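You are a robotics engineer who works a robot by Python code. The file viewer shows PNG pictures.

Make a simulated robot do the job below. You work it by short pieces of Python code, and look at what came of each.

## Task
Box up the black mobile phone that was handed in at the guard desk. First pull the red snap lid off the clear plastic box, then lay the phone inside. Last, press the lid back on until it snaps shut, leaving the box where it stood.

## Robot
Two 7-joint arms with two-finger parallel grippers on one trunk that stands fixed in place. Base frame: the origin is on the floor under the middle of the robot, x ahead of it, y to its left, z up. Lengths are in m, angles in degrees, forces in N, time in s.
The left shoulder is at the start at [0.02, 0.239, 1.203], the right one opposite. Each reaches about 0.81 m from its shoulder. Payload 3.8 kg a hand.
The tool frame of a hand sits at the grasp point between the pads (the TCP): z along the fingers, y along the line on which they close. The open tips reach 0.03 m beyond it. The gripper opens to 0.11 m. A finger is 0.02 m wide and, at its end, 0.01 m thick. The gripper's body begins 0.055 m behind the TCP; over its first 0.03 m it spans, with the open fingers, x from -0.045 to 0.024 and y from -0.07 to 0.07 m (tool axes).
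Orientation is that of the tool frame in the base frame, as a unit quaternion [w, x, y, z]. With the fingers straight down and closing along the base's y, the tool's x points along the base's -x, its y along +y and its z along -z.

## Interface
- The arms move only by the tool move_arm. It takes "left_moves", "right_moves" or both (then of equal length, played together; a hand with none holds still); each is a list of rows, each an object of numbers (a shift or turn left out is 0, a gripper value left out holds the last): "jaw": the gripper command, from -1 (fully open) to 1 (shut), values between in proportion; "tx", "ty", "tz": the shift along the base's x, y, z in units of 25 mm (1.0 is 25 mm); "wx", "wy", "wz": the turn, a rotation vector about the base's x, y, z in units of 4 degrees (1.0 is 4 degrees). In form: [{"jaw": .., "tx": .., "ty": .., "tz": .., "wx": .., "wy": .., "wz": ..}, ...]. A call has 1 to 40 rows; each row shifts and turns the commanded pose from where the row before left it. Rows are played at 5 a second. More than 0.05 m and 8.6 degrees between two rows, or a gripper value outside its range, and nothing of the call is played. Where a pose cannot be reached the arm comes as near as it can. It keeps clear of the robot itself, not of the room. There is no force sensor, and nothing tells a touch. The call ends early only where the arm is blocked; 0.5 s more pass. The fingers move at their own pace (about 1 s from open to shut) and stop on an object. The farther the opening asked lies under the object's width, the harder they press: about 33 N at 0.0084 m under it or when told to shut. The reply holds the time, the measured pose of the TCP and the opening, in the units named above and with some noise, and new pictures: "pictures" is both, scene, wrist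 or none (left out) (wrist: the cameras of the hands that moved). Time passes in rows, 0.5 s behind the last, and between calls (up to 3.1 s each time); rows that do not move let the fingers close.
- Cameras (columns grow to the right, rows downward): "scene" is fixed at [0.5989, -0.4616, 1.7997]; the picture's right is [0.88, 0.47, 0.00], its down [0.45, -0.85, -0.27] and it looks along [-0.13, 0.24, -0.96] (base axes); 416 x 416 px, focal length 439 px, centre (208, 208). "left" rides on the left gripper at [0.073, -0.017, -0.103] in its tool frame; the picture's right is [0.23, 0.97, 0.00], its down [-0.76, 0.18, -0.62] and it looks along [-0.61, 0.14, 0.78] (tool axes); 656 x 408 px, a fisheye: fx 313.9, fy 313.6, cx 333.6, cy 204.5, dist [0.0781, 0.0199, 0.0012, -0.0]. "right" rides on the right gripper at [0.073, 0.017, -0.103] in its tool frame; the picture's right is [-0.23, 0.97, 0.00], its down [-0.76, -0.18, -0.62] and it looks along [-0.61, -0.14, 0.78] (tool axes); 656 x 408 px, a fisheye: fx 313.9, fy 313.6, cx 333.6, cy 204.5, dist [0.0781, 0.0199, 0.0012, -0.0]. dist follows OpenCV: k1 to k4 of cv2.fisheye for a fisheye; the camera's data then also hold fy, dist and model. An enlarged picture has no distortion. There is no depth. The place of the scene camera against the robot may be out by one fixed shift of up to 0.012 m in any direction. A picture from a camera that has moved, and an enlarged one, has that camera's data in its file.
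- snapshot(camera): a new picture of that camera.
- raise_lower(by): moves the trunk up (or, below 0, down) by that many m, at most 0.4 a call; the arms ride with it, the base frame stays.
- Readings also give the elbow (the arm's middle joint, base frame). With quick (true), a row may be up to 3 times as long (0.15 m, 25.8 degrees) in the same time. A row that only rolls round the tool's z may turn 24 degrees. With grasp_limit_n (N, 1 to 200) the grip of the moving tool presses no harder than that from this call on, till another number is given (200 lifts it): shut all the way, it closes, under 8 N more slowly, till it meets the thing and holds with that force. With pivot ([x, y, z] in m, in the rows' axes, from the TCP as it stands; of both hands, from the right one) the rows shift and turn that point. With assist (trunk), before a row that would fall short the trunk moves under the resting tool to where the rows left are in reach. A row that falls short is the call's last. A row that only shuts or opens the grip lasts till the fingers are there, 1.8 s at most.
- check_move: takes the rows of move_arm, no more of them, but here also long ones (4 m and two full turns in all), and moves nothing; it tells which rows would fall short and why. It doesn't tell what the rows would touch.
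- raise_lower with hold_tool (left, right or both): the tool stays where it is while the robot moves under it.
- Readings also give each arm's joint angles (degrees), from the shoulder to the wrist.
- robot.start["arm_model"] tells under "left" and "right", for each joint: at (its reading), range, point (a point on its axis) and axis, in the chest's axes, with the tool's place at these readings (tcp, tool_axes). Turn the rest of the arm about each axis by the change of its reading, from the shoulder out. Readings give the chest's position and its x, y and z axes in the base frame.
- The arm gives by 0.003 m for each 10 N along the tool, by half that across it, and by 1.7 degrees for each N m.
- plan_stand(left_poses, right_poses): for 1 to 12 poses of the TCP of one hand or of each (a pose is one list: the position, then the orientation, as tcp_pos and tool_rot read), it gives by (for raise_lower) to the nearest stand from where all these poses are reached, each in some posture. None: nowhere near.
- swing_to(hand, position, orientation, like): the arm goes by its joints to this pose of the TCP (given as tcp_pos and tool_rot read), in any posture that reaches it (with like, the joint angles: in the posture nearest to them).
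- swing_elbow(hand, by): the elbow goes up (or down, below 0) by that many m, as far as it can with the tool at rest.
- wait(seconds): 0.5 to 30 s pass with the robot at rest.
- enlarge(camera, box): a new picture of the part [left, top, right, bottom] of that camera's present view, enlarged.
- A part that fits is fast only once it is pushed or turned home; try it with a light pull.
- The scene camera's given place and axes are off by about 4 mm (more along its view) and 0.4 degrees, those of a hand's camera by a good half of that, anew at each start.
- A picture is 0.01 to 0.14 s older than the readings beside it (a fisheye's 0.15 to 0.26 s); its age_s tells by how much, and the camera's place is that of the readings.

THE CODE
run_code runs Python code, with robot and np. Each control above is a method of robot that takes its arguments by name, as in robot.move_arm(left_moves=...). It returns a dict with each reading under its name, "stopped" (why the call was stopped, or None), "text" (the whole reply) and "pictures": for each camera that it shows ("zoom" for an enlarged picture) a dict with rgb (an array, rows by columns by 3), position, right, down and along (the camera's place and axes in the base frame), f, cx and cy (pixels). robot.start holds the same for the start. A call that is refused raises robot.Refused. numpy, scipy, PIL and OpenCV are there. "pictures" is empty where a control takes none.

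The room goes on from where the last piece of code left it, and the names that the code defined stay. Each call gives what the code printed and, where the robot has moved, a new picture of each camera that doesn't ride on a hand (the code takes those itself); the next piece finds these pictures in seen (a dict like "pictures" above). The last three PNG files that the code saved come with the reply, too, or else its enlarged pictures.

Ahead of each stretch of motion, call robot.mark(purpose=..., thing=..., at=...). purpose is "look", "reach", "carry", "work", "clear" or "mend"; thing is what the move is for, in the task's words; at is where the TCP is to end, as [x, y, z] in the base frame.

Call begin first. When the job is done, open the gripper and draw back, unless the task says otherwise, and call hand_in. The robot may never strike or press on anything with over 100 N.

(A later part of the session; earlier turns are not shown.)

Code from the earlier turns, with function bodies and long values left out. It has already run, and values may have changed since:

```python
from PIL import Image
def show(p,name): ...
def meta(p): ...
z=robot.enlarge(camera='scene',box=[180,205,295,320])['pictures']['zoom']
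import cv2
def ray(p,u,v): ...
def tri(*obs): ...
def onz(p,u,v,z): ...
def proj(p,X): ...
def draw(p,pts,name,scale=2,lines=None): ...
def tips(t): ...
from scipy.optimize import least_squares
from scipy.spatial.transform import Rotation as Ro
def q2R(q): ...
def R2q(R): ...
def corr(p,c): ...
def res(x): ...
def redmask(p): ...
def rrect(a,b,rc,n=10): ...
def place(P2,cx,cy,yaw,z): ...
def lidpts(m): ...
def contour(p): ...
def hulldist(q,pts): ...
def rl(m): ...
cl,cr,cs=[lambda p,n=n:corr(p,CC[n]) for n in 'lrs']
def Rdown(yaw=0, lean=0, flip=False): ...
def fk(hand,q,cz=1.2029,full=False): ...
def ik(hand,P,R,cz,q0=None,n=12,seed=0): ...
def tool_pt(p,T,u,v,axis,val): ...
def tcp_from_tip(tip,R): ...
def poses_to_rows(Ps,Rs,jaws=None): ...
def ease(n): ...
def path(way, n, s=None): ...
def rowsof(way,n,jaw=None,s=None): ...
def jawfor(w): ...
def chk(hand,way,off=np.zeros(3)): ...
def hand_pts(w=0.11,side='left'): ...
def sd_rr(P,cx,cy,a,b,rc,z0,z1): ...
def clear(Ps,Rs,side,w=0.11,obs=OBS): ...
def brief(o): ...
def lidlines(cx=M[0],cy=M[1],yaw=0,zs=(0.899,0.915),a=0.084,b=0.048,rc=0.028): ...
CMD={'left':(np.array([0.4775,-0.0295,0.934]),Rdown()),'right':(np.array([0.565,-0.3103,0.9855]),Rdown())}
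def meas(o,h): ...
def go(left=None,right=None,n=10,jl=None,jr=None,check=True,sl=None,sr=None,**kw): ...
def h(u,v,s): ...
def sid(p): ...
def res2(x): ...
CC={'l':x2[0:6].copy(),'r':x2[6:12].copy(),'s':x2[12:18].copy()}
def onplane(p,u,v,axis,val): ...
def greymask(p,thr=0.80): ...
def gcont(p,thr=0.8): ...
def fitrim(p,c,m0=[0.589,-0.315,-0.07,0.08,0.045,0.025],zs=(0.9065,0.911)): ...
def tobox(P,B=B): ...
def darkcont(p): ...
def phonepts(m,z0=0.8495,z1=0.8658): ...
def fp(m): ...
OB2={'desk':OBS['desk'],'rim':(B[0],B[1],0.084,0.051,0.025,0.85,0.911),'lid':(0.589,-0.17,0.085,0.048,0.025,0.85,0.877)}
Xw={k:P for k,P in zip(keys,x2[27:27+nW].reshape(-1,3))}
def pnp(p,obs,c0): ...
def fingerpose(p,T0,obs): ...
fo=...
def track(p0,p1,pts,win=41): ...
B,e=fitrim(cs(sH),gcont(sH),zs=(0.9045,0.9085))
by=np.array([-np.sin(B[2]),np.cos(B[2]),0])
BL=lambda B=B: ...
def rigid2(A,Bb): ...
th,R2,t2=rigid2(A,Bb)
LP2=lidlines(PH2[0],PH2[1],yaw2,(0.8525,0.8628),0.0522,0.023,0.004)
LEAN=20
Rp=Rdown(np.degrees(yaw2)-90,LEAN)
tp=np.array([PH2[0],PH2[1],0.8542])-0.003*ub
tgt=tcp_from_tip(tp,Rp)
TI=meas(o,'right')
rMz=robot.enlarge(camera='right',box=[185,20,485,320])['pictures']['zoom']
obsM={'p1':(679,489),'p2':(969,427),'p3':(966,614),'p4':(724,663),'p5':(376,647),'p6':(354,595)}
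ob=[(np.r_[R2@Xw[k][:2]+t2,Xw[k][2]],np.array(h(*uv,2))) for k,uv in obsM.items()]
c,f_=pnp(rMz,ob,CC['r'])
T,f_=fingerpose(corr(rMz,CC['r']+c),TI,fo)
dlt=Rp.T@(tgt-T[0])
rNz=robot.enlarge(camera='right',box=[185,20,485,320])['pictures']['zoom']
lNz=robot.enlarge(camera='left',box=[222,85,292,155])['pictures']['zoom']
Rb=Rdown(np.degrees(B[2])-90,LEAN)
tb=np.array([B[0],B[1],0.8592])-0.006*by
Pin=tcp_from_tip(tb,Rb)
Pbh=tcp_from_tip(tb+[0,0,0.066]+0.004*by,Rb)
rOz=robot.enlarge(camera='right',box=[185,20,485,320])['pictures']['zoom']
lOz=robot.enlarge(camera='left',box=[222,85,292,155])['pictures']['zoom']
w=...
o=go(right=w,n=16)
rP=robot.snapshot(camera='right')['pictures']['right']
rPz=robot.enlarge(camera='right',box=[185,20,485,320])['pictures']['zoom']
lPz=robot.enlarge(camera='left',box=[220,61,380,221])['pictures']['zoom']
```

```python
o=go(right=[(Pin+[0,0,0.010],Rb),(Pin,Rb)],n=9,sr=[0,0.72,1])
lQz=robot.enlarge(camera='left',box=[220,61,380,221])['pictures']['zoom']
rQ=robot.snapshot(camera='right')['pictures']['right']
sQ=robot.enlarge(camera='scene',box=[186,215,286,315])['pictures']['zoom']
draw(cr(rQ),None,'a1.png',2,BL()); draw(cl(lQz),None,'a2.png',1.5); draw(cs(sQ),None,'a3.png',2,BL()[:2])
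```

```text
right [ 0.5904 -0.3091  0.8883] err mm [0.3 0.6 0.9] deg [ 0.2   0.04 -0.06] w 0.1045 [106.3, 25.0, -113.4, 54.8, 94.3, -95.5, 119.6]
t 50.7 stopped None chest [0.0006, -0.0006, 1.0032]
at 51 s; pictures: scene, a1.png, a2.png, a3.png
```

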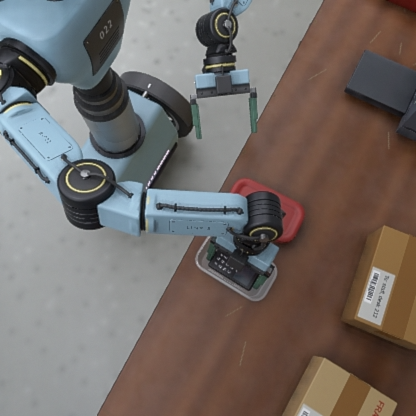

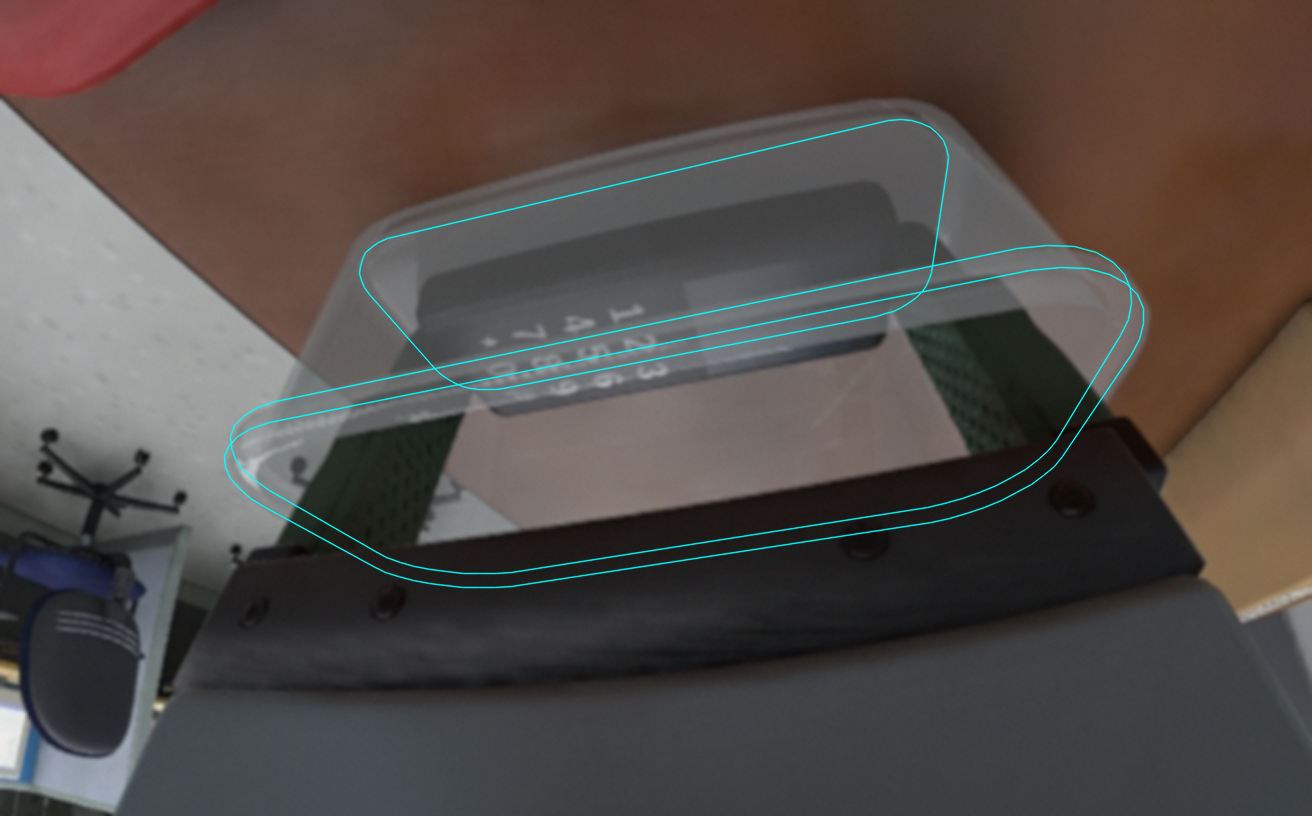

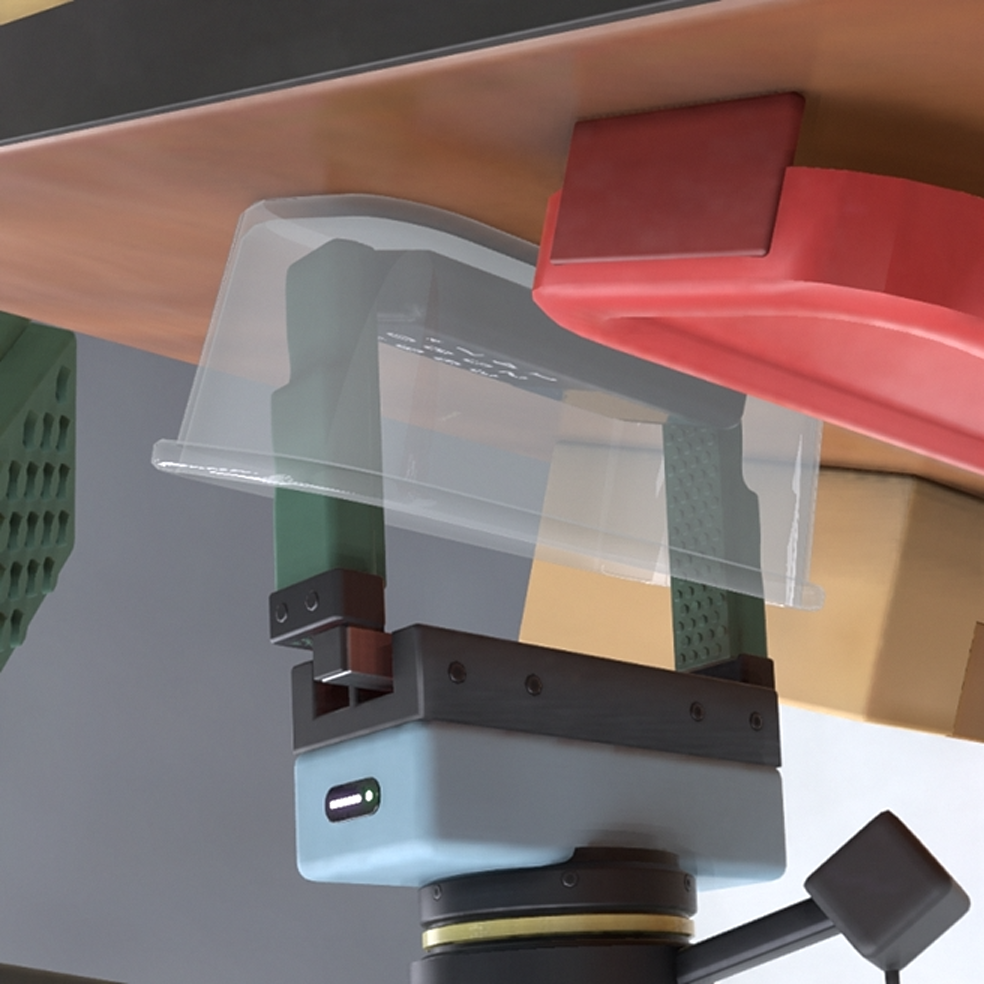

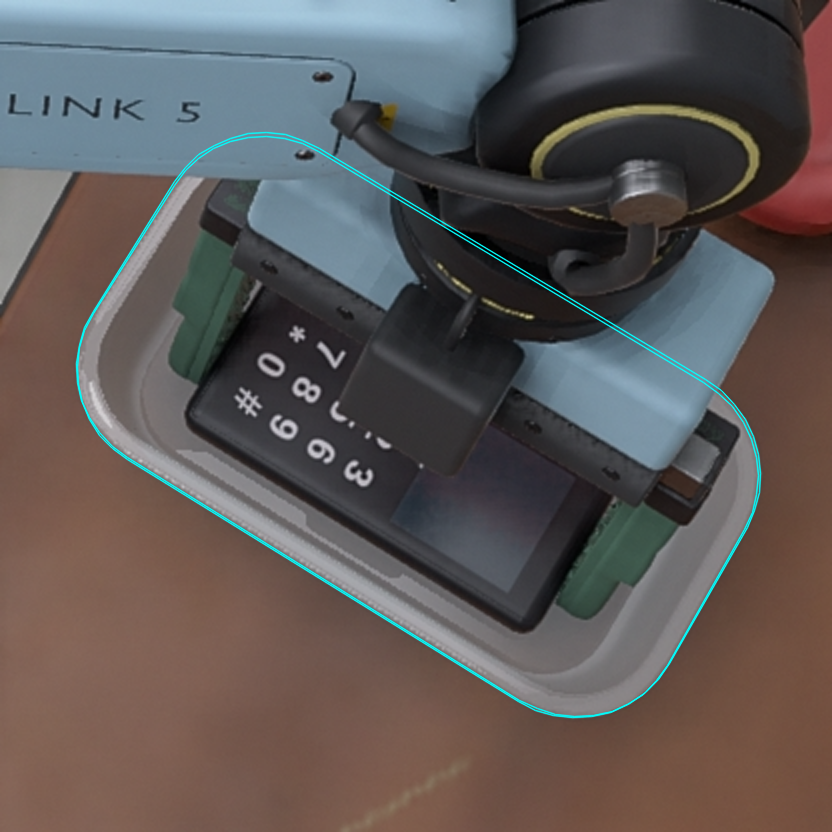

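```python
robot.mark(purpose='clear',thing='black mobile phone',at=[float(a) for a in Pin+[0,0.004,0.068]])
o=robot.move_arm(right_moves=[{'jaw':-1}]); print(o['right_gripper_width'])
PLh=np.array([0.589,-0.171,0.921])
w=[(Pin+[0,0.001,0.035],Rb),(Pin+[0,0.006,0.07],Rb),(np.array([0.589,-0.235,0.968]),Rdown(-48,10)),(np.array([0.589,-0.178,0.948]),Rdown(-6,1)),(PLh,Rdown())]
sr=[0,0.12,0.22,0.56,0.87,1]
Ps,Rs=path([CMD['right']]+w,24,sr)
print(clear(Ps[8:],Rs[8:],'right',obs=OB2)); print(np.array([np.r_[P+0.03*R[:,2],np.degrees(Ro.from_matrix(R@Rb.T).magnitude())] for P,R in zip(Ps,Rs)])[:11])
rows=poses_to_rows(Ps,Rs); print(max(np.linalg.norm([r_['wx'],r_['wy'],r_['wz']])*4 for r_ in rows))
```

```text
0.1099
{('f+', 'rim'): (0.018, 0), ('f+', 'lid'): (0.0152, 16), ('f-', 'rim'): (0.0189, 10), ('f-', 'lid'): (0.0161, 16)}
[[ 0.5894 -0.3199  0.8592  0.    ]
 [ 0.5894 -0.3199  0.8639  0.    ]
 [ 0.5894 -0.3198  0.8706  0.    ]
 [ 0.5894 -0.3196  0.8793  0.    ]
 [ 0.5894 -0.3191  0.8899  0.    ]
 [ 0.5894 -0.3183  0.9042  0.    ]
 [ 0.5894 -0.3161  0.9223  0.    ]
 [ 0.5897 -0.3124  0.9302  2.1682]
 [ 0.5905 -0.3053  0.9328  8.9947]
 [ 0.5911 -0.2948  0.9349 16.1327]
 [ 0.5916 -0.2819  0.9366 23.5042]]
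7.605086129783532
at 51 s; pictures: scene
```

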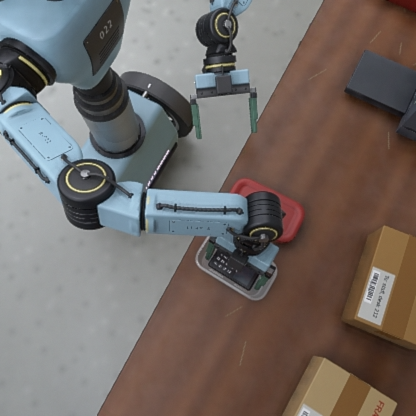

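```python
robot.mark(purpose='reach',thing='red snap lid',at=[0.589,-0.171,0.891])
o=go(right=w,n=24,sr=sr)
o=robot.wait(seconds=0.5); TR_=meas(o,'right'); print(TR_[0])
rR=robot.snapshot(camera='right')['pictures']['right']
rRz=robot.enlarge(camera='right',box=[180,0,460,280])['pictures']['zoom']
sR=robot.enlarge(camera='scene',box=[186,215,286,315])['pictures']['zoom']
lRz=robot.enlarge(camera='left',box=[288,8,488,208])['pictures']['zoom']
B2,e=fitrim(cs(sR),gcont(sR),zs=(0.9045,0.9085)); print(B2,np.degrees(B2[2]),e)
draw(cr(rR),None,'a1.png',2,lidlines(0.589,-0.171,0,(0.8585,0.8735))); draw(cs(sR),None,'a3.png',2,BL()[:2])
```

```text
right [ 0.5898 -0.1705  0.921 ] err mm [0.8 0.5 0. ] deg [-0.23  0.11 -0.11] w 0.1099 [104.5, 17.6, -99.2, 51.6, 103.6, -95.2, 33.5]
t 56.4 stopped None chest [0.0001, 0.0004, 1.0036]
[ 0.5898 -0.1707  0.921 ]
[ 0.5894 -0.3128 -0.0654  0.0812  0.0452  0.0261] -3.7487677110160114 0.301231448158067
at 57 s; pictures: scene, a1.png, a3.png
```

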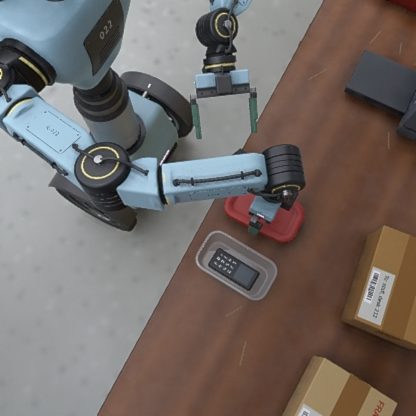

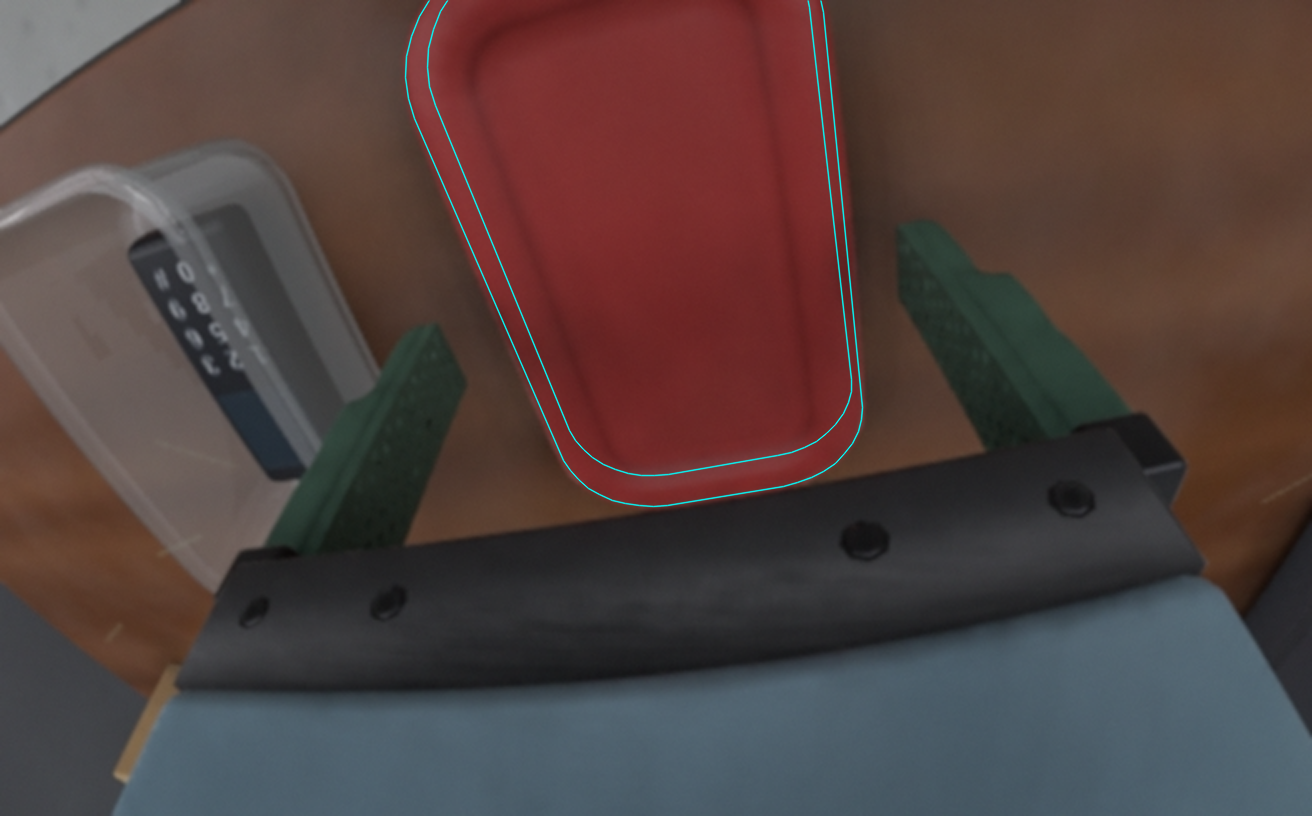

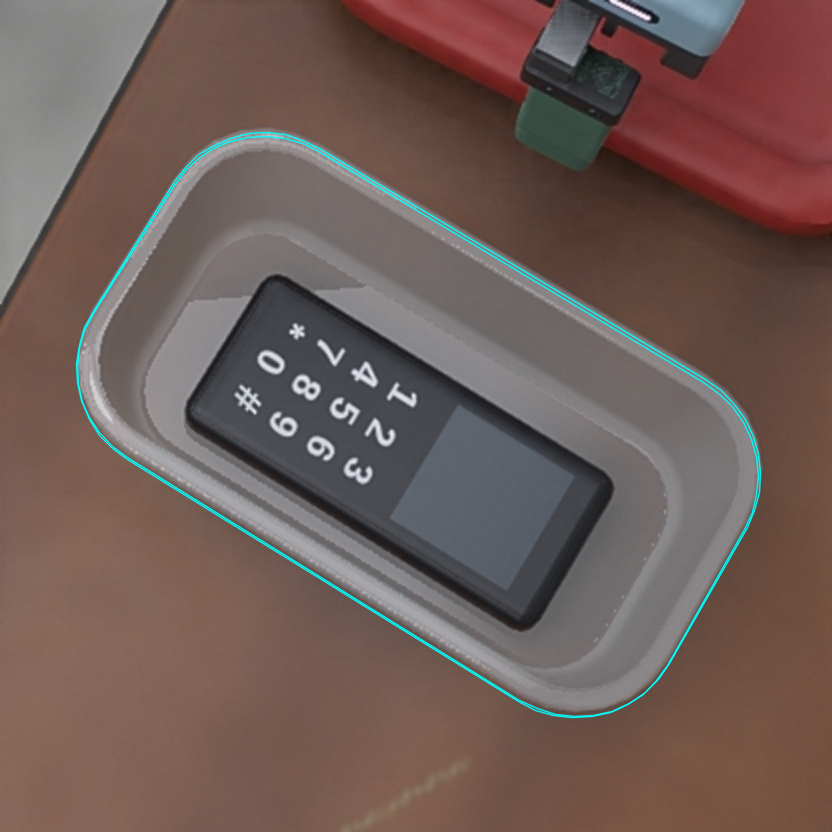

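```python
B=B2; bx=np.array([np.cos(B[2]),np.sin(B[2]),0]); by=np.array([-np.sin(B[2]),np.cos(B[2]),0])
Pg=np.array([0.589,-0.171,0.8905])
o=go(right=[(Pg,Rdown())],n=5)
o=robot.move_arm(right_moves=[{'jaw':1},{},{}]); print(o['right_tcp_pos'],o['right_gripper_width'])
assert 0.094<o['right_gripper_width']<0.099
sS=robot.enlarge(camera='scene',box=[210,160,320,270])['pictures']['zoom']
Rl=Rdown(np.degrees(B[2])); Pclosed=np.array([B[0],B[1],0.933]); Ph=Pclosed+[0,0,0.026]
robot.mark(purpose='carry',thing='red snap lid',at=[float(a) for a in Pclosed])
w=[(Pg+[0,-0.004,0.04],Rdown()),(np.array([0.589,-0.215,0.966]),Rdown(-1)),(Ph+[0,0.02,0.008],Rl),(Ph,Rl)]
Ps,Rs=path([CMD['right']]+w,15); print(np.c_[Ps[:,1]-0.066,Ps[:,2]-0.041].round(3).T)
o=go(right=w,n=15)
o=robot.wait(seconds=0.5); print(meas(o,'right')[0],o['right_gripper_width'])
sT=robot.enlarge(camera='scene',box=[186,215,286,315])['pictures']['zoom']
lTz=robot.enlarge(camera='left',box=[220,61,380,221])['pictures']['zoom']
rT=robot.snapshot(camera='right')['pictures']['right']
draw(cr(rT),None,'a1.png',2,BL(B)[:2]); draw(cl(lTz),None,'a2.png',2); draw(cs(sT),None,'a3.png',3,lidlines(B[0],B[1],B[2],(0.9275,0.9415),0.084,0.0483,0.029))
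```

```text
right [ 0.5895 -0.1713  0.8897] err mm [ 0.5 -0.3 -0.8] deg [-0.23  0.11 -0.23] w 0.1099 [101.7, 18.9, -99.3, 54.4, 102.0, -92.4, 34.9]
t 58.3 stopped None chest [-0.0, 0.0003, 1.0036]
[0.5895, -0.1715, 0.8902] 0.0968
[[-0.237 -0.237 -0.238 -0.239 -0.241 -0.249 -0.262 -0.278 -0.293 -0.308 -0.324 -0.339 -0.353 -0.364 -0.373 -0.379]
 [ 0.849  0.857  0.867  0.879  0.891  0.904  0.917  0.925  0.925  0.926  0.926  0.926  0.926  0.925  0.921  0.918]]
right [ 0.5896 -0.3138  0.9564] err mm [ 0.2 -1.  -2.6] deg [ 0.23 -0.01  0.2 ] w 0.0968 [107.9, 29.6, -99.5, 47.2, 101.9, -100.1, 20.9]
t 63.0 stopped None chest [-0.0003, 0.0007, 1.0038]
[ 0.5895 -0.3141  0.9565] 0.0968
at 63 s; pictures: scene, a1.png, a2.png, a3.png
```

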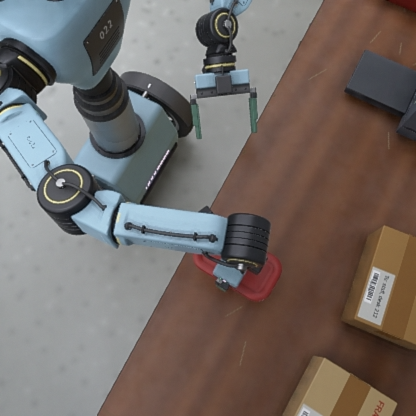

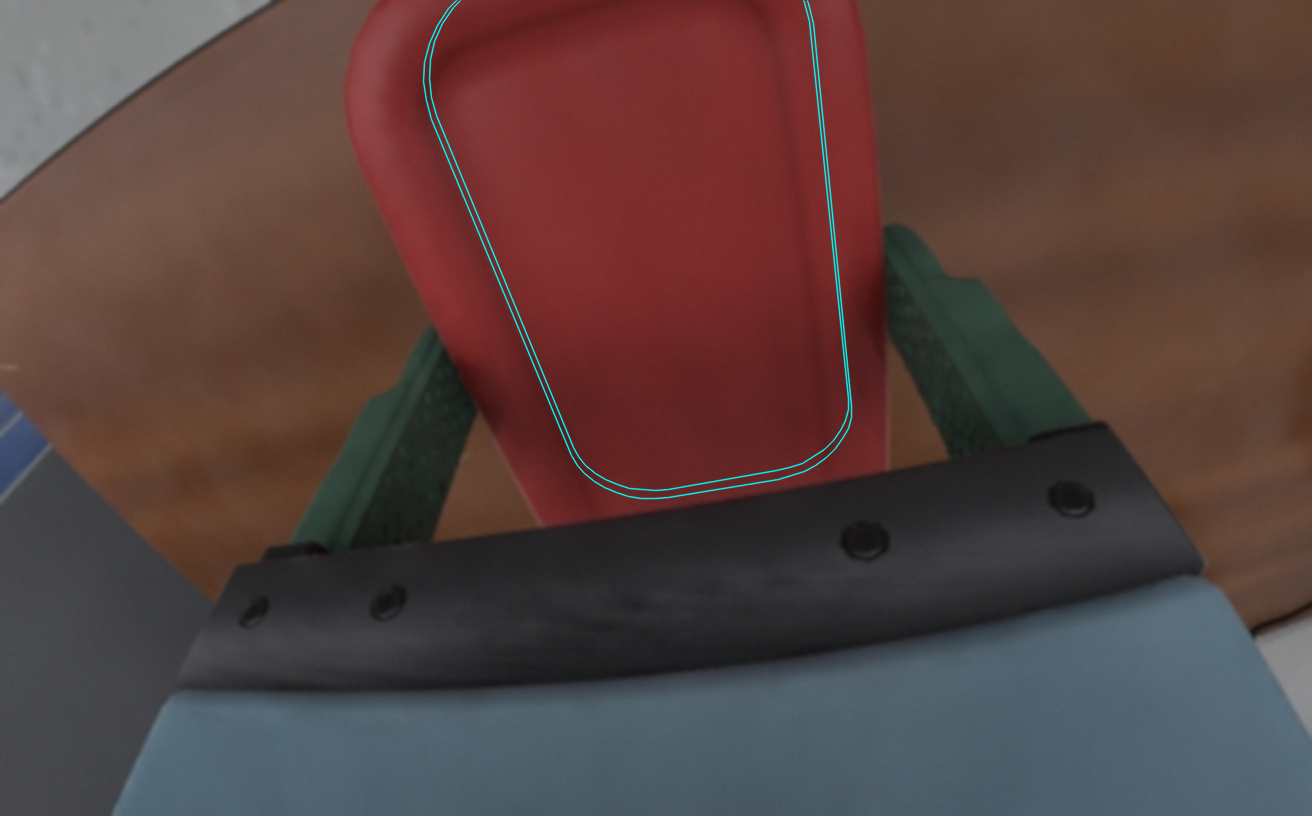

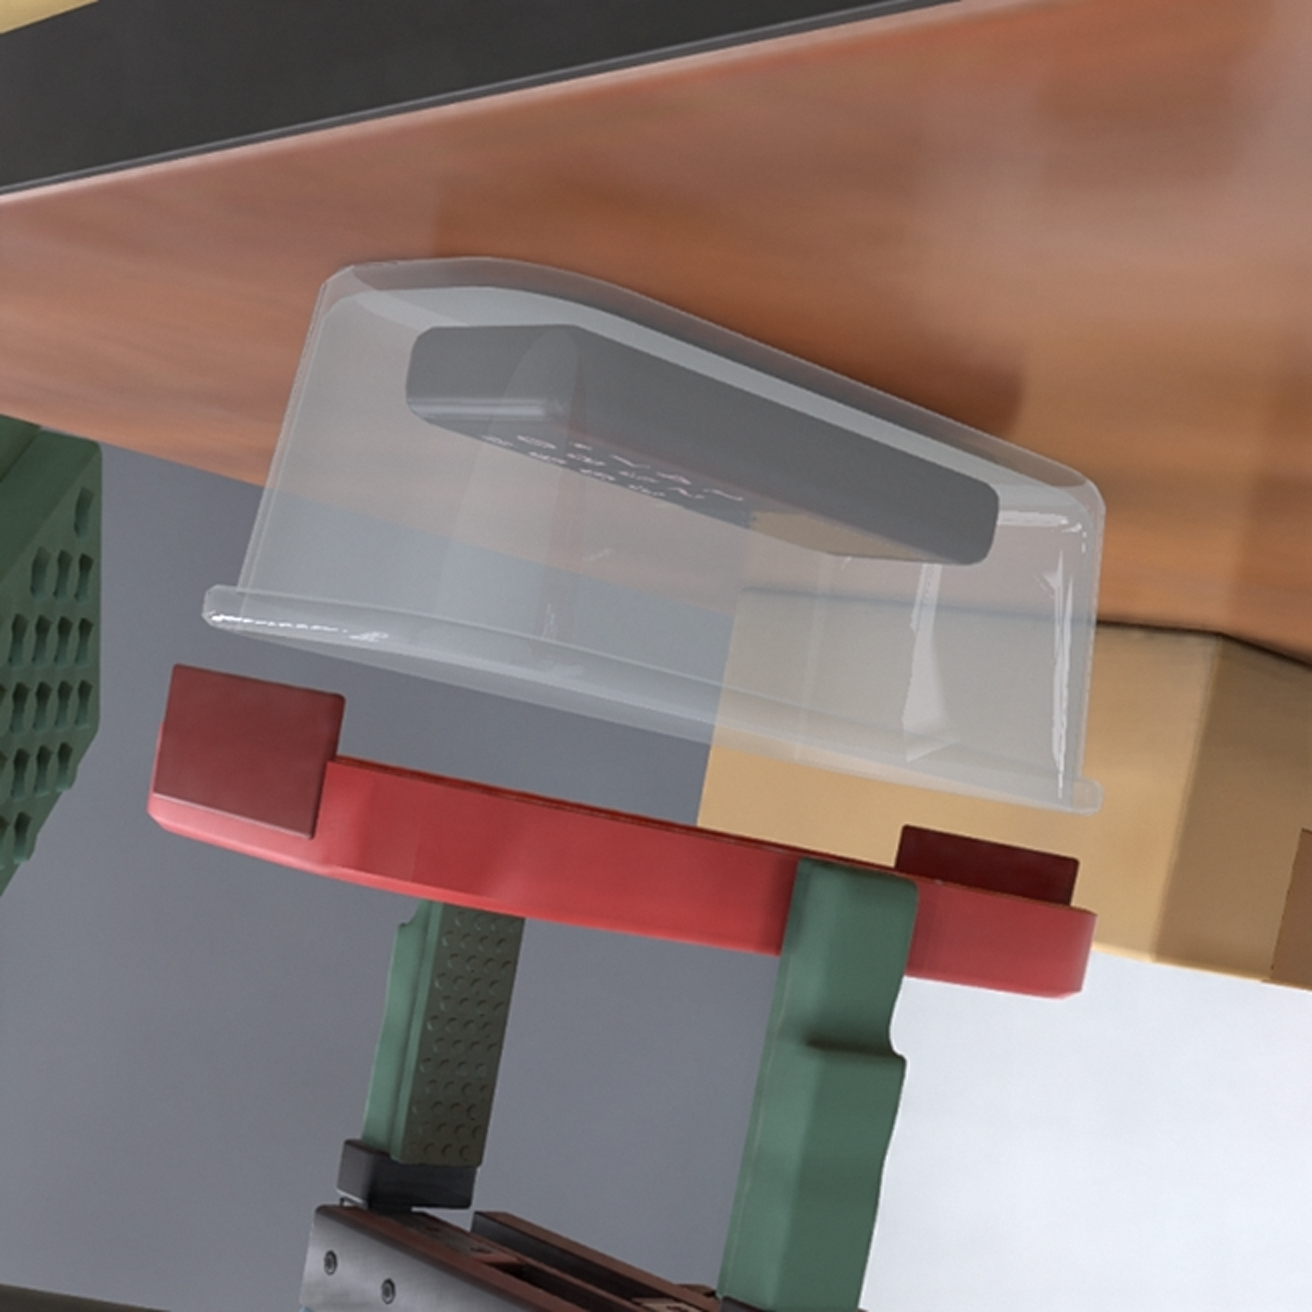

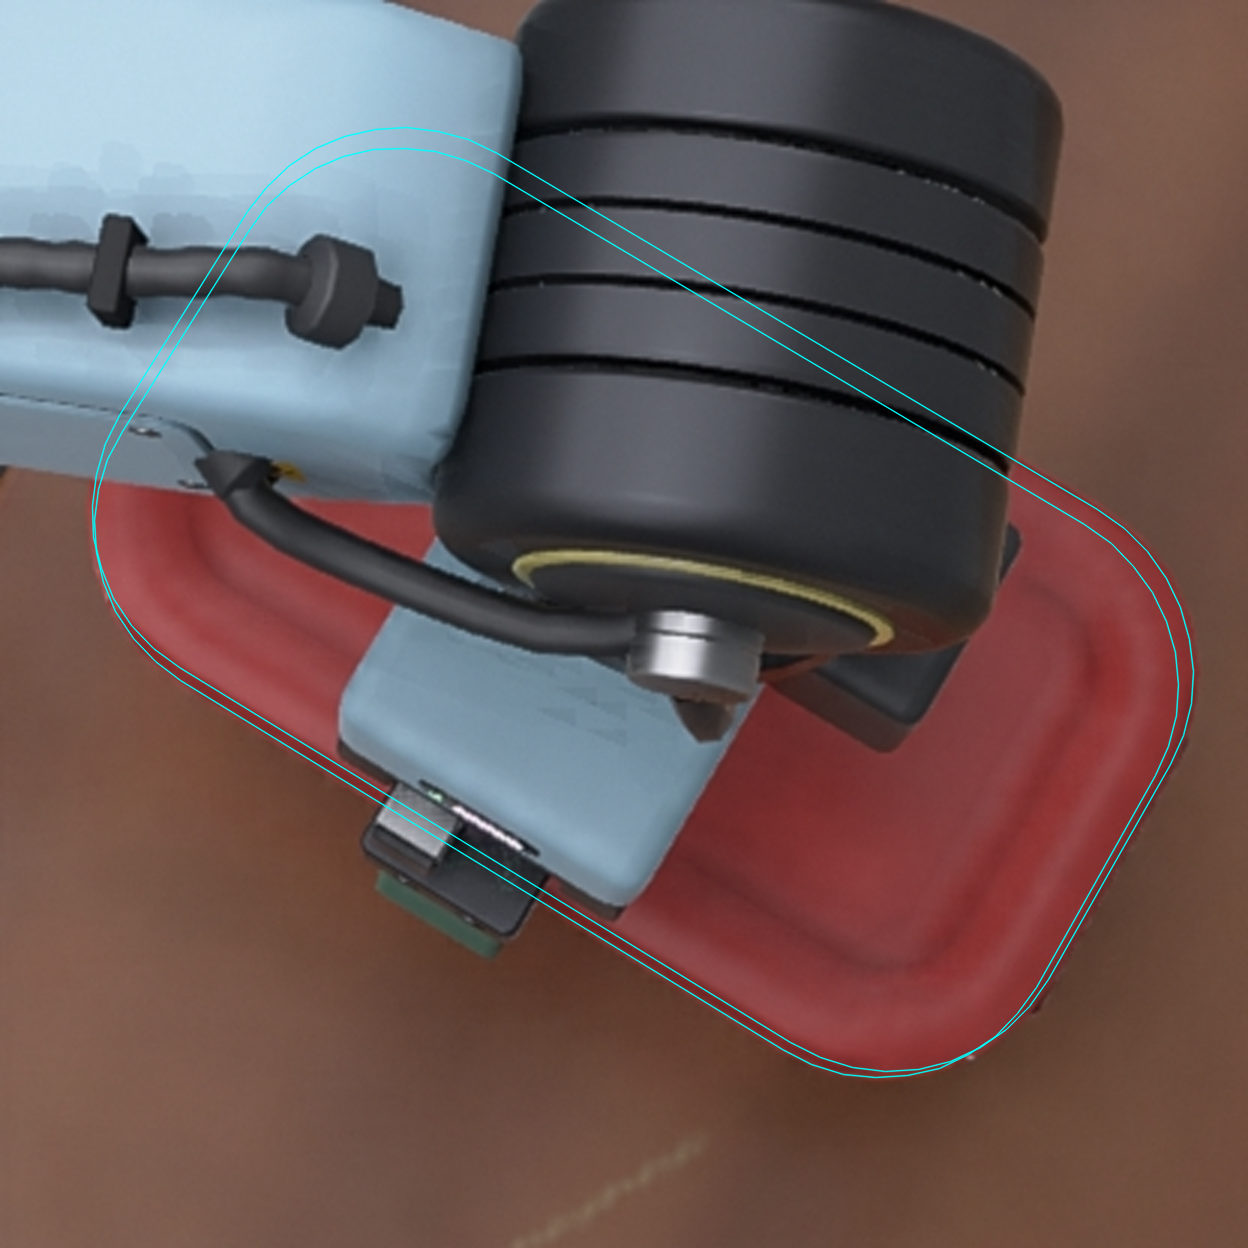

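```python
def lidhull(m,dz):
    cx,cy,yaw,a,b,rc=m
    return np.vstack([place(rrect(a,b,rc),cx,cy,yaw,0.901+dz),place(rrect(a,b,rc),cx,cy,yaw,0.9145+dz),place(rrect(a-.002,b-.002,rc-.002),cx,cy,yaw,0.917+dz)])
c0=contour(z); S4=least_squares(lambda m:hulldist(proj(cs(z),lidhull(m,0)),c0)+0.5,[0.589,-0.31,0,0.084,0.048,0.029],loss='soft_l1',x_scale=0.001); L0=S4.x; print('lid at start',L0,np.abs(S4.fun).mean())
a_=sT['rgb'].astype(float); m_=((a_[...,0]>1.55*a_[...,1])&(a_[...,2]>0.88*a_[...,1])&(a_[...,0]>50)).astype(np.uint8); m_=cv2.morphologyEx(m_,cv2.MORPH_OPEN,np.ones((3,3),np.uint8))
cT=np.vstack([c_[:,0] for c_ in cv2.findContours(m_,cv2.RETR_EXTERNAL,cv2.CHAIN_APPROX_NONE)[0] if len(c_)>80]).astype(float)
d0=hulldist(proj(cs(sT),lidhull([B[0],B[1],B[2],*L0[3:]],0.0235)),cT); cT=cT[np.abs(d0)<4]; print(len(cT))
S5=least_squares(lambda m:hulldist(proj(cs(sT),lidhull([*m,*L0[3:]],0.0235)),cT)+0.5,B[:3],loss='cauchy',x_scale=0.001); LT=S5.x
print('lid now',LT,np.degrees(LT[2]),np.median(np.abs(S5.fun)),'offset to box mm',(B[:2]-LT[:2])*1000,'deg',np.degrees(B[2]-LT[2]))
# side view: silhouettes of lid and rim in the left camera
pl=cl(lTz)
for nm,P,uvs in [('rim',place(rrect(*B[3:6]),*B[:3],0.9065),[(202,605),(1103,797)]),('lid',place(rrect(*L0[3:]),*LT,0.932),[(154,770),(1092,950)])]:
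    out=[]
    for uv in uvs:
        o_,d_=ray(pl,*h(*uv,2)); n_=np.array([-d_[1],d_[0]]); n_/=np.linalg.norm(n_); s_=(P[:,:2]-o_[:2])@n_
        out.append(round(1000*(s_.min() if abs(s_.min())<abs(s_.max()) else s_.max()),2))
    print(nm,out)
```

```text
lid at start [ 0.5892 -0.3098  0.003   0.0853  0.049   0.0304] 0.3676669173684569
516
lid now [ 0.5894 -0.3121 -0.0555] -3.180749686628695 0.44563061355891875 offset to box mm [ 0.0148 -0.6861] deg -0.5680180243873165
rim [np.float64(-0.35), np.float64(-0.28)]
lid [np.float64(-0.5), np.float64(0.39)]
at 63 s; pictures: none, as the robot has not moved
```

```python
Rl=Rdown(np.degrees(B[2])-0.5); Pc=np.array([B[0],B[1]-0.0005,0.938])
o=go(right=[(Pc+[0,0,0.015],Rl),(Pc,Rl)],n=7,sr=[0,0.3,1])
lUz=robot.enlarge(camera='left',box=[220,61,380,221])['pictures']['zoom']
draw(cl(lUz),None,'a2.png',2)
```

```text
right [ 0.5886 -0.312   0.9376] err mm [-0.8  1.3 -0.4] deg [0.   0.   0.24] w 0.0968 [106.0, 30.9, -99.3, 49.7, 101.2, -98.1, 22.5]
t 65.1 stopped None chest [-0.0003, 0.0005, 1.0037]
at 65 s; pictures: scene, a2.png
```

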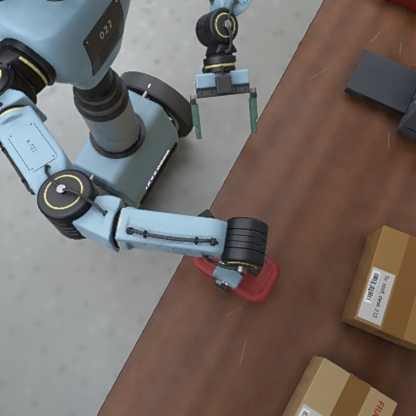

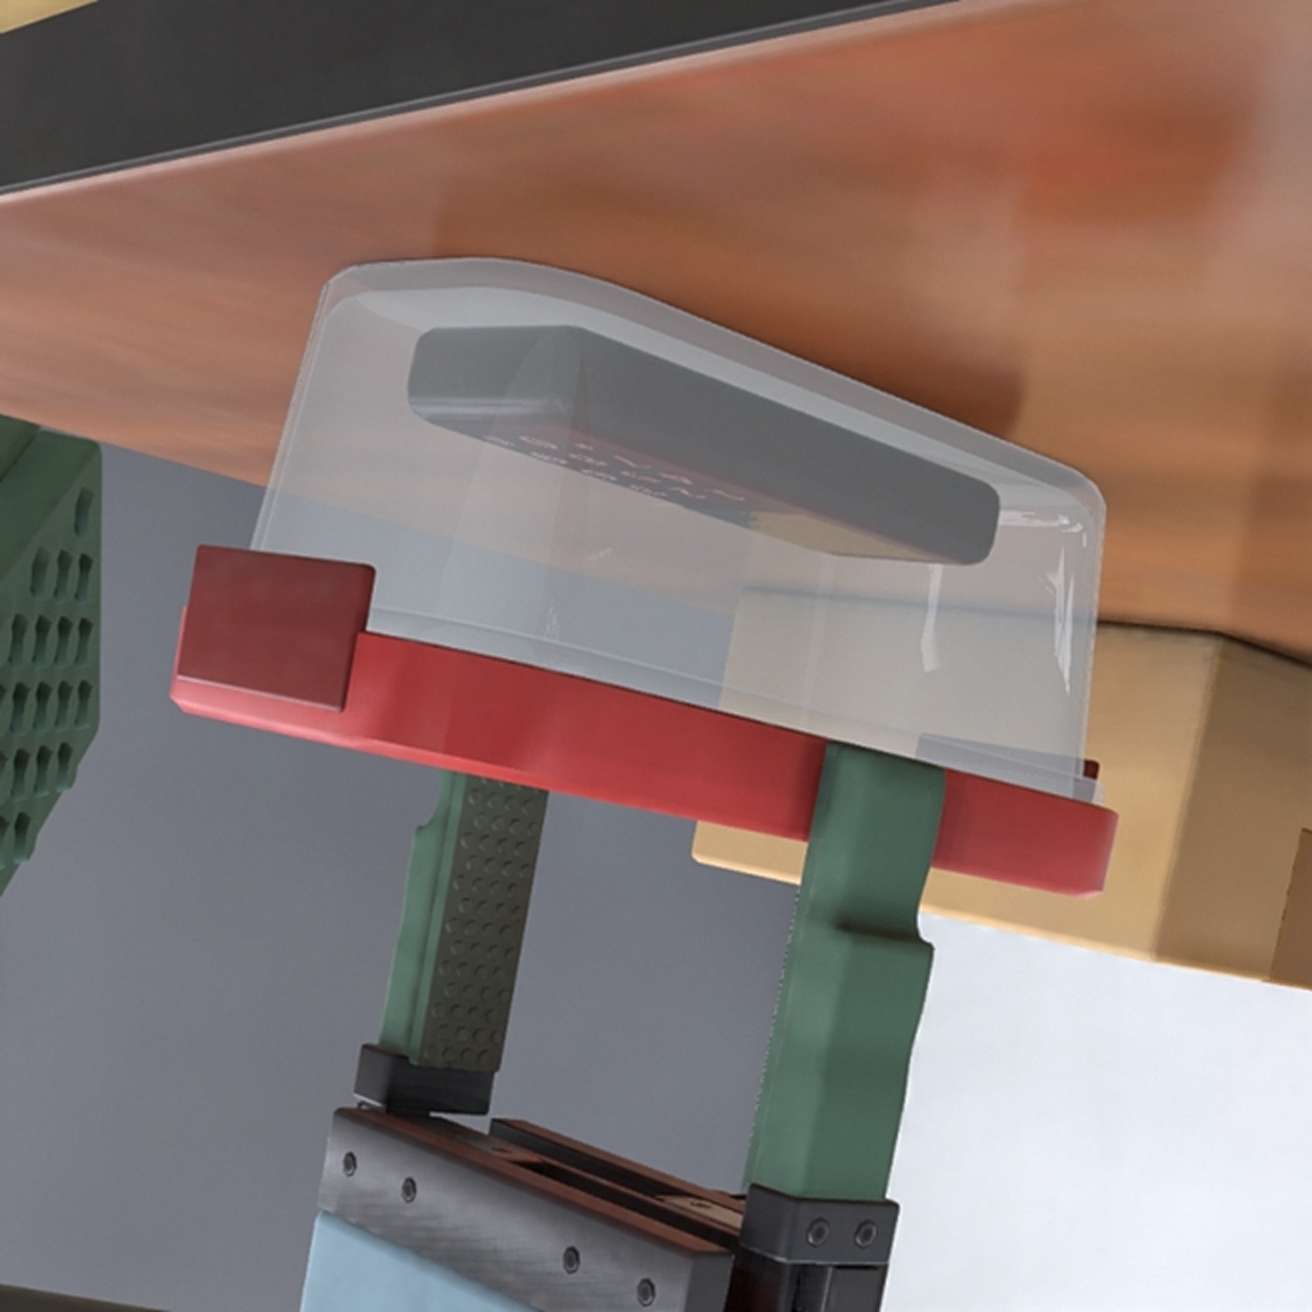

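```python
robot.mark(purpose='work',thing='red snap lid',at=[float(B[0]),float(B[1]),0.933])
Pp=np.array([Pc[0],Pc[1],0.9235])
o=go(right=[(Pp,Rl)],n=6)
lVz=robot.enlarge(camera='left',box=[220,61,380,221])['pictures']['zoom']
draw(cl(lVz),None,'a2.png',2)
```

```text
right [ 0.5895 -0.314   0.9311] err mm [ 0.1 -0.7  7.6] deg [-0.01 -0.23  0.24] w 0.0968 [106.1, 31.2, -101.3, 50.6, 102.4, -96.4, 22.8]
t 66.6 stopped None chest [-0.001, 0.0005, 1.0053]
at 67 s; pictures: scene, a2.png
```

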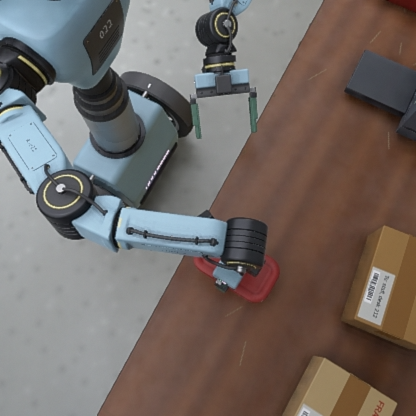

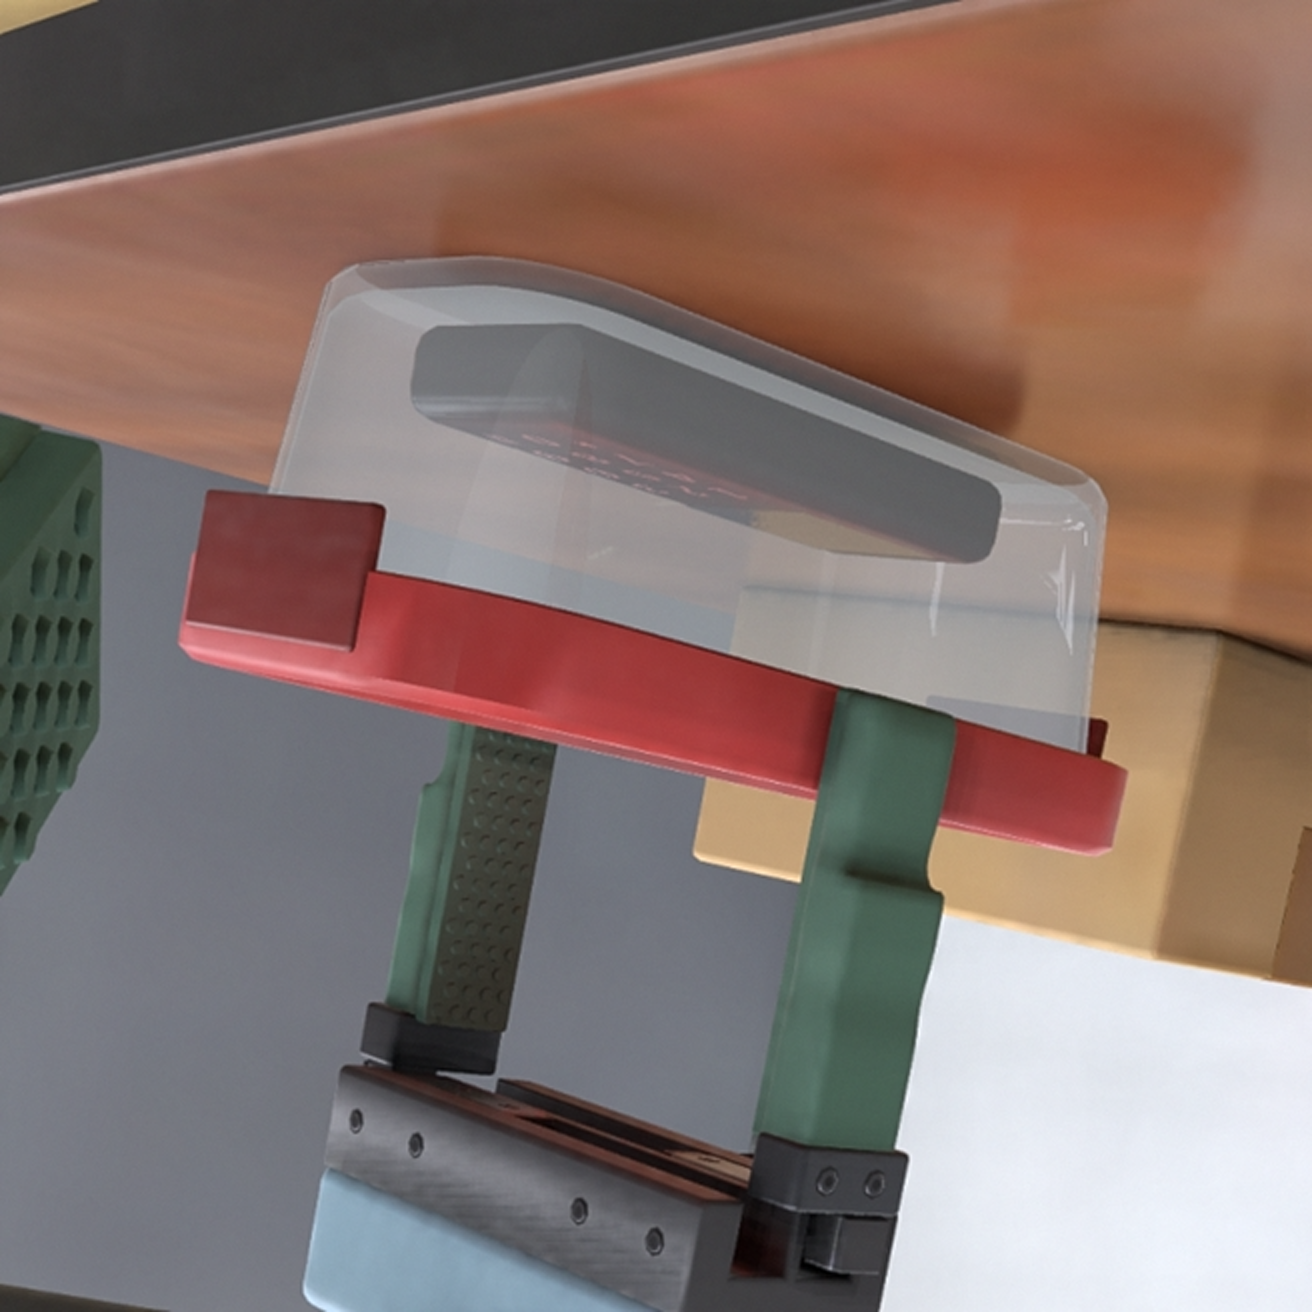

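```python
robot.mark(purpose='work',thing='red snap lid',at=[float(B[0]),float(B[1]),0.939])
o=go(right=[(np.array([Pc[0],Pc[1],0.9385]),Rl)],n=5)
o=robot.wait(seconds=0.5); print(meas(o,'right')[0])
lWz=robot.enlarge(camera='left',box=[220,61,380,221])['pictures']['zoom']
pts=[h(384,505,2),h(207,491,2),h(412,390,2),h(998,490,2),h(345,268,2),h(1215,630,2)]
print((track(lVz,lWz,pts,25)-np.array(pts))*2)
draw(cl(lWz),None,'a2.png',2)
```

```text
right [ 0.5897 -0.3136  0.938 ] err mm [ 0.3 -0.3 -0.5] deg [ 0.11 -0.    0.12] w 0.0968 [106.6, 30.9, -100.8, 49.8, 102.4, -97.5, 22.5]
t 68.0 stopped None chest [0.001, 0.0002, 1.0045]
[ 0.5898 -0.3135  0.9381]
[[-13.8127  50.3294]
 [-12.1546  46.4064]
 [ -9.2286  40.4859]
 [-10.1092  38.9421]
 [  3.3378  33.1237]
 [ -1.0168   2.2964]]
at 69 s; pictures: scene, a2.png
```

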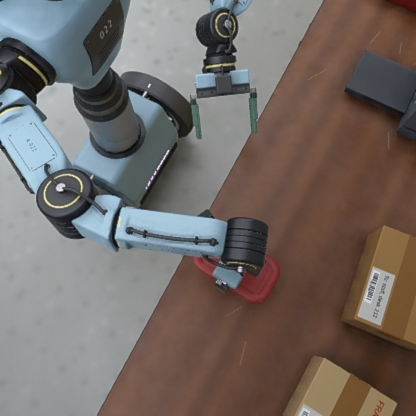

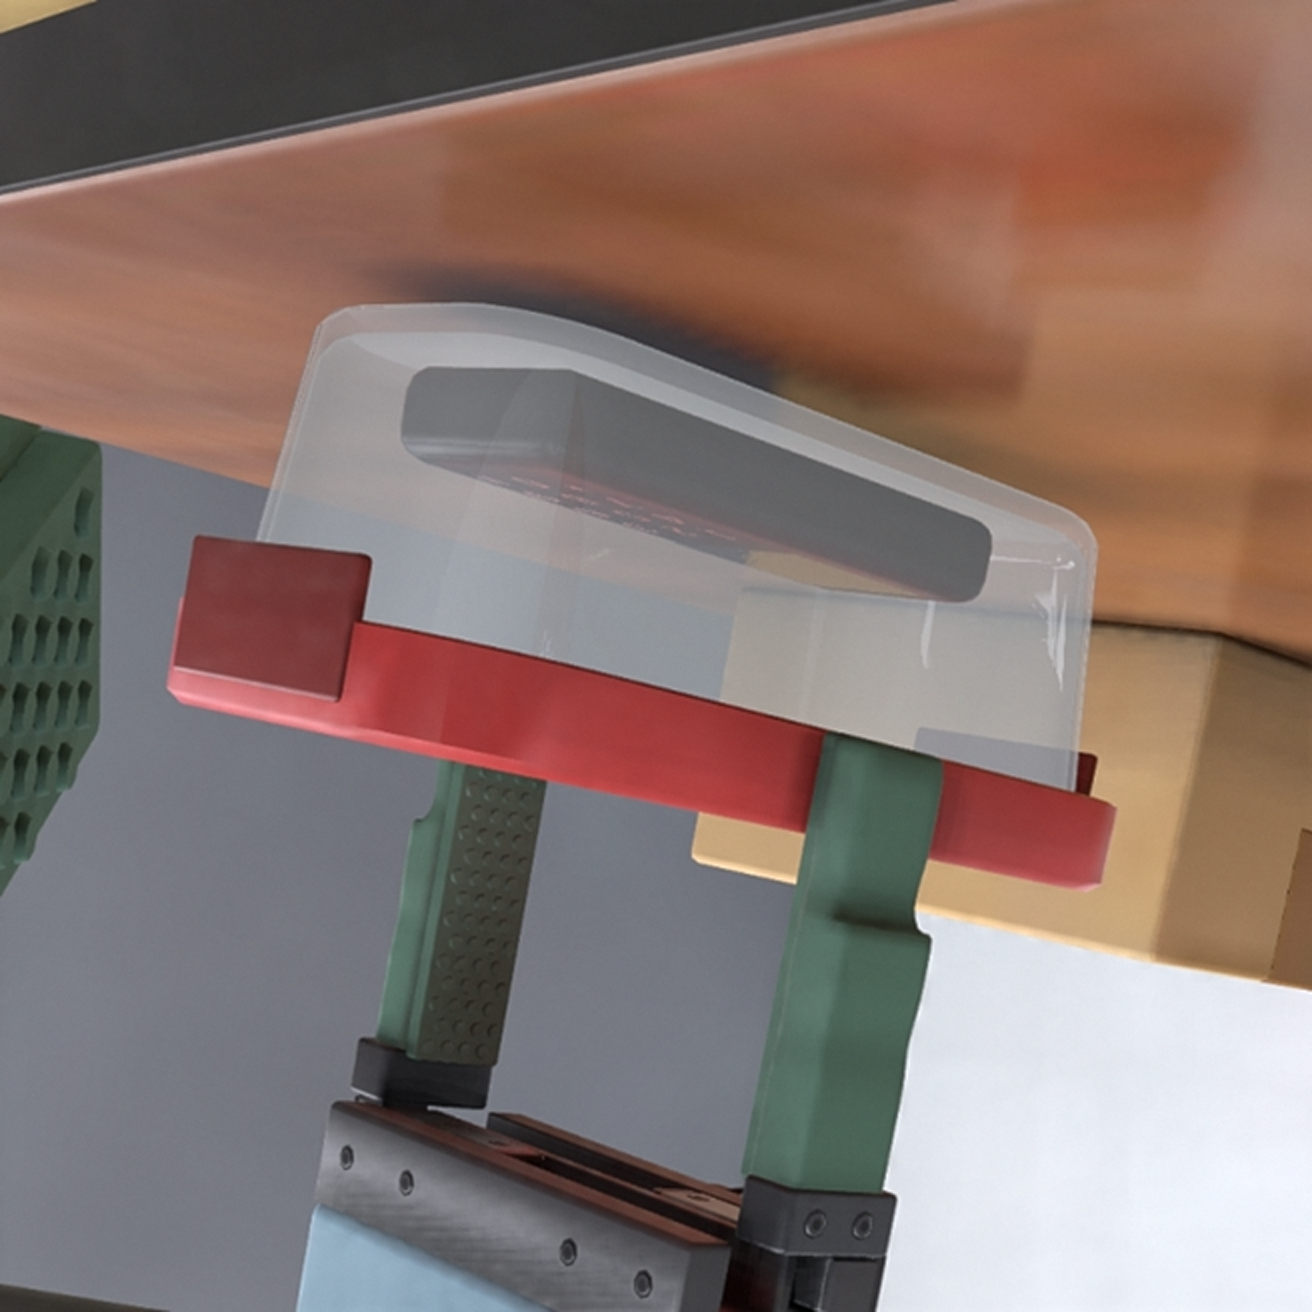

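```python
Pf=np.array([0.5892,-0.3107,0.9312]); Rf=Rdown(-0.2)
robot.mark(purpose='carry',thing='clear plastic box',at=[float(a) for a in Pf])
o=go(right=[(Pf+[0,0,0.004],Rf),(Pf,Rf)],n=5,sr=[0,0.6,1])
Pend=np.array([0.47,-0.40,1.03])
robot.mark(purpose='clear',thing='red snap lid',at=[float(a) for a in Pend])
o=robot.move_arm(right_moves=[{'jaw':-1}]); print(o['right_gripper_width'])
assert o['right_gripper_width']>0.108
o=go(right=[(Pf+[-0.002,0,0.035],Rf),(np.array([0.56,-0.33,1.0]),Rdown(-3,6)),(Pend,Rdown(-10,22))],n=10)
o=robot.wait(seconds=1.0)
sZ=robot.enlarge(camera='scene',box=[180,205,295,320])['pictures']['zoom']
lZz=robot.enlarge(camera='left',box=[220,61,380,221])['pictures']['zoom']
cZ=contour(sZ); S6=least_squares(lambda m:hulldist(proj(cs(sZ),lidhull([*m,*L0[3:]],0)),cZ)+0.5,L0[:3],loss='cauchy',x_scale=0.001); print('end',S6.x,'start',L0[:3],np.degrees(S6.x[2]-L0[2]))
draw(cs(sZ),None,'a1.png',2); Image.fromarray(lZz['rgb'][::-1,::-1]).resize((984,984),Image.BICUBIC).save('a2.png')
```

```text
right [ 0.5904 -0.3109  0.9307] err mm [ 1.2 -0.2 -0.5] deg [ 0.11 -0.   -0.26] w 0.0968 [105.9, 31.0, -100.4, 50.6, 102.0, -97.0, 19.6]
t 69.9 stopped None chest [0.001, 0.0003, 1.0046]
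0.11
right [ 0.4704 -0.3997  1.0296] err mm [ 0.4  0.3 -0.4] deg [-0.15  0.14  0.03] w 0.11 [123.6, 64.9, -97.3, 96.9, 92.2, -94.9, 40.7]
t 73.0 stopped None chest [0.0003, 0.001, 1.0021]
end [ 0.5895 -0.3094 -0.0063] start [ 0.5892 -0.3098  0.003 ] -0.5334895106407131
at 74 s; pictures: scene, a1.png, a2.png
```

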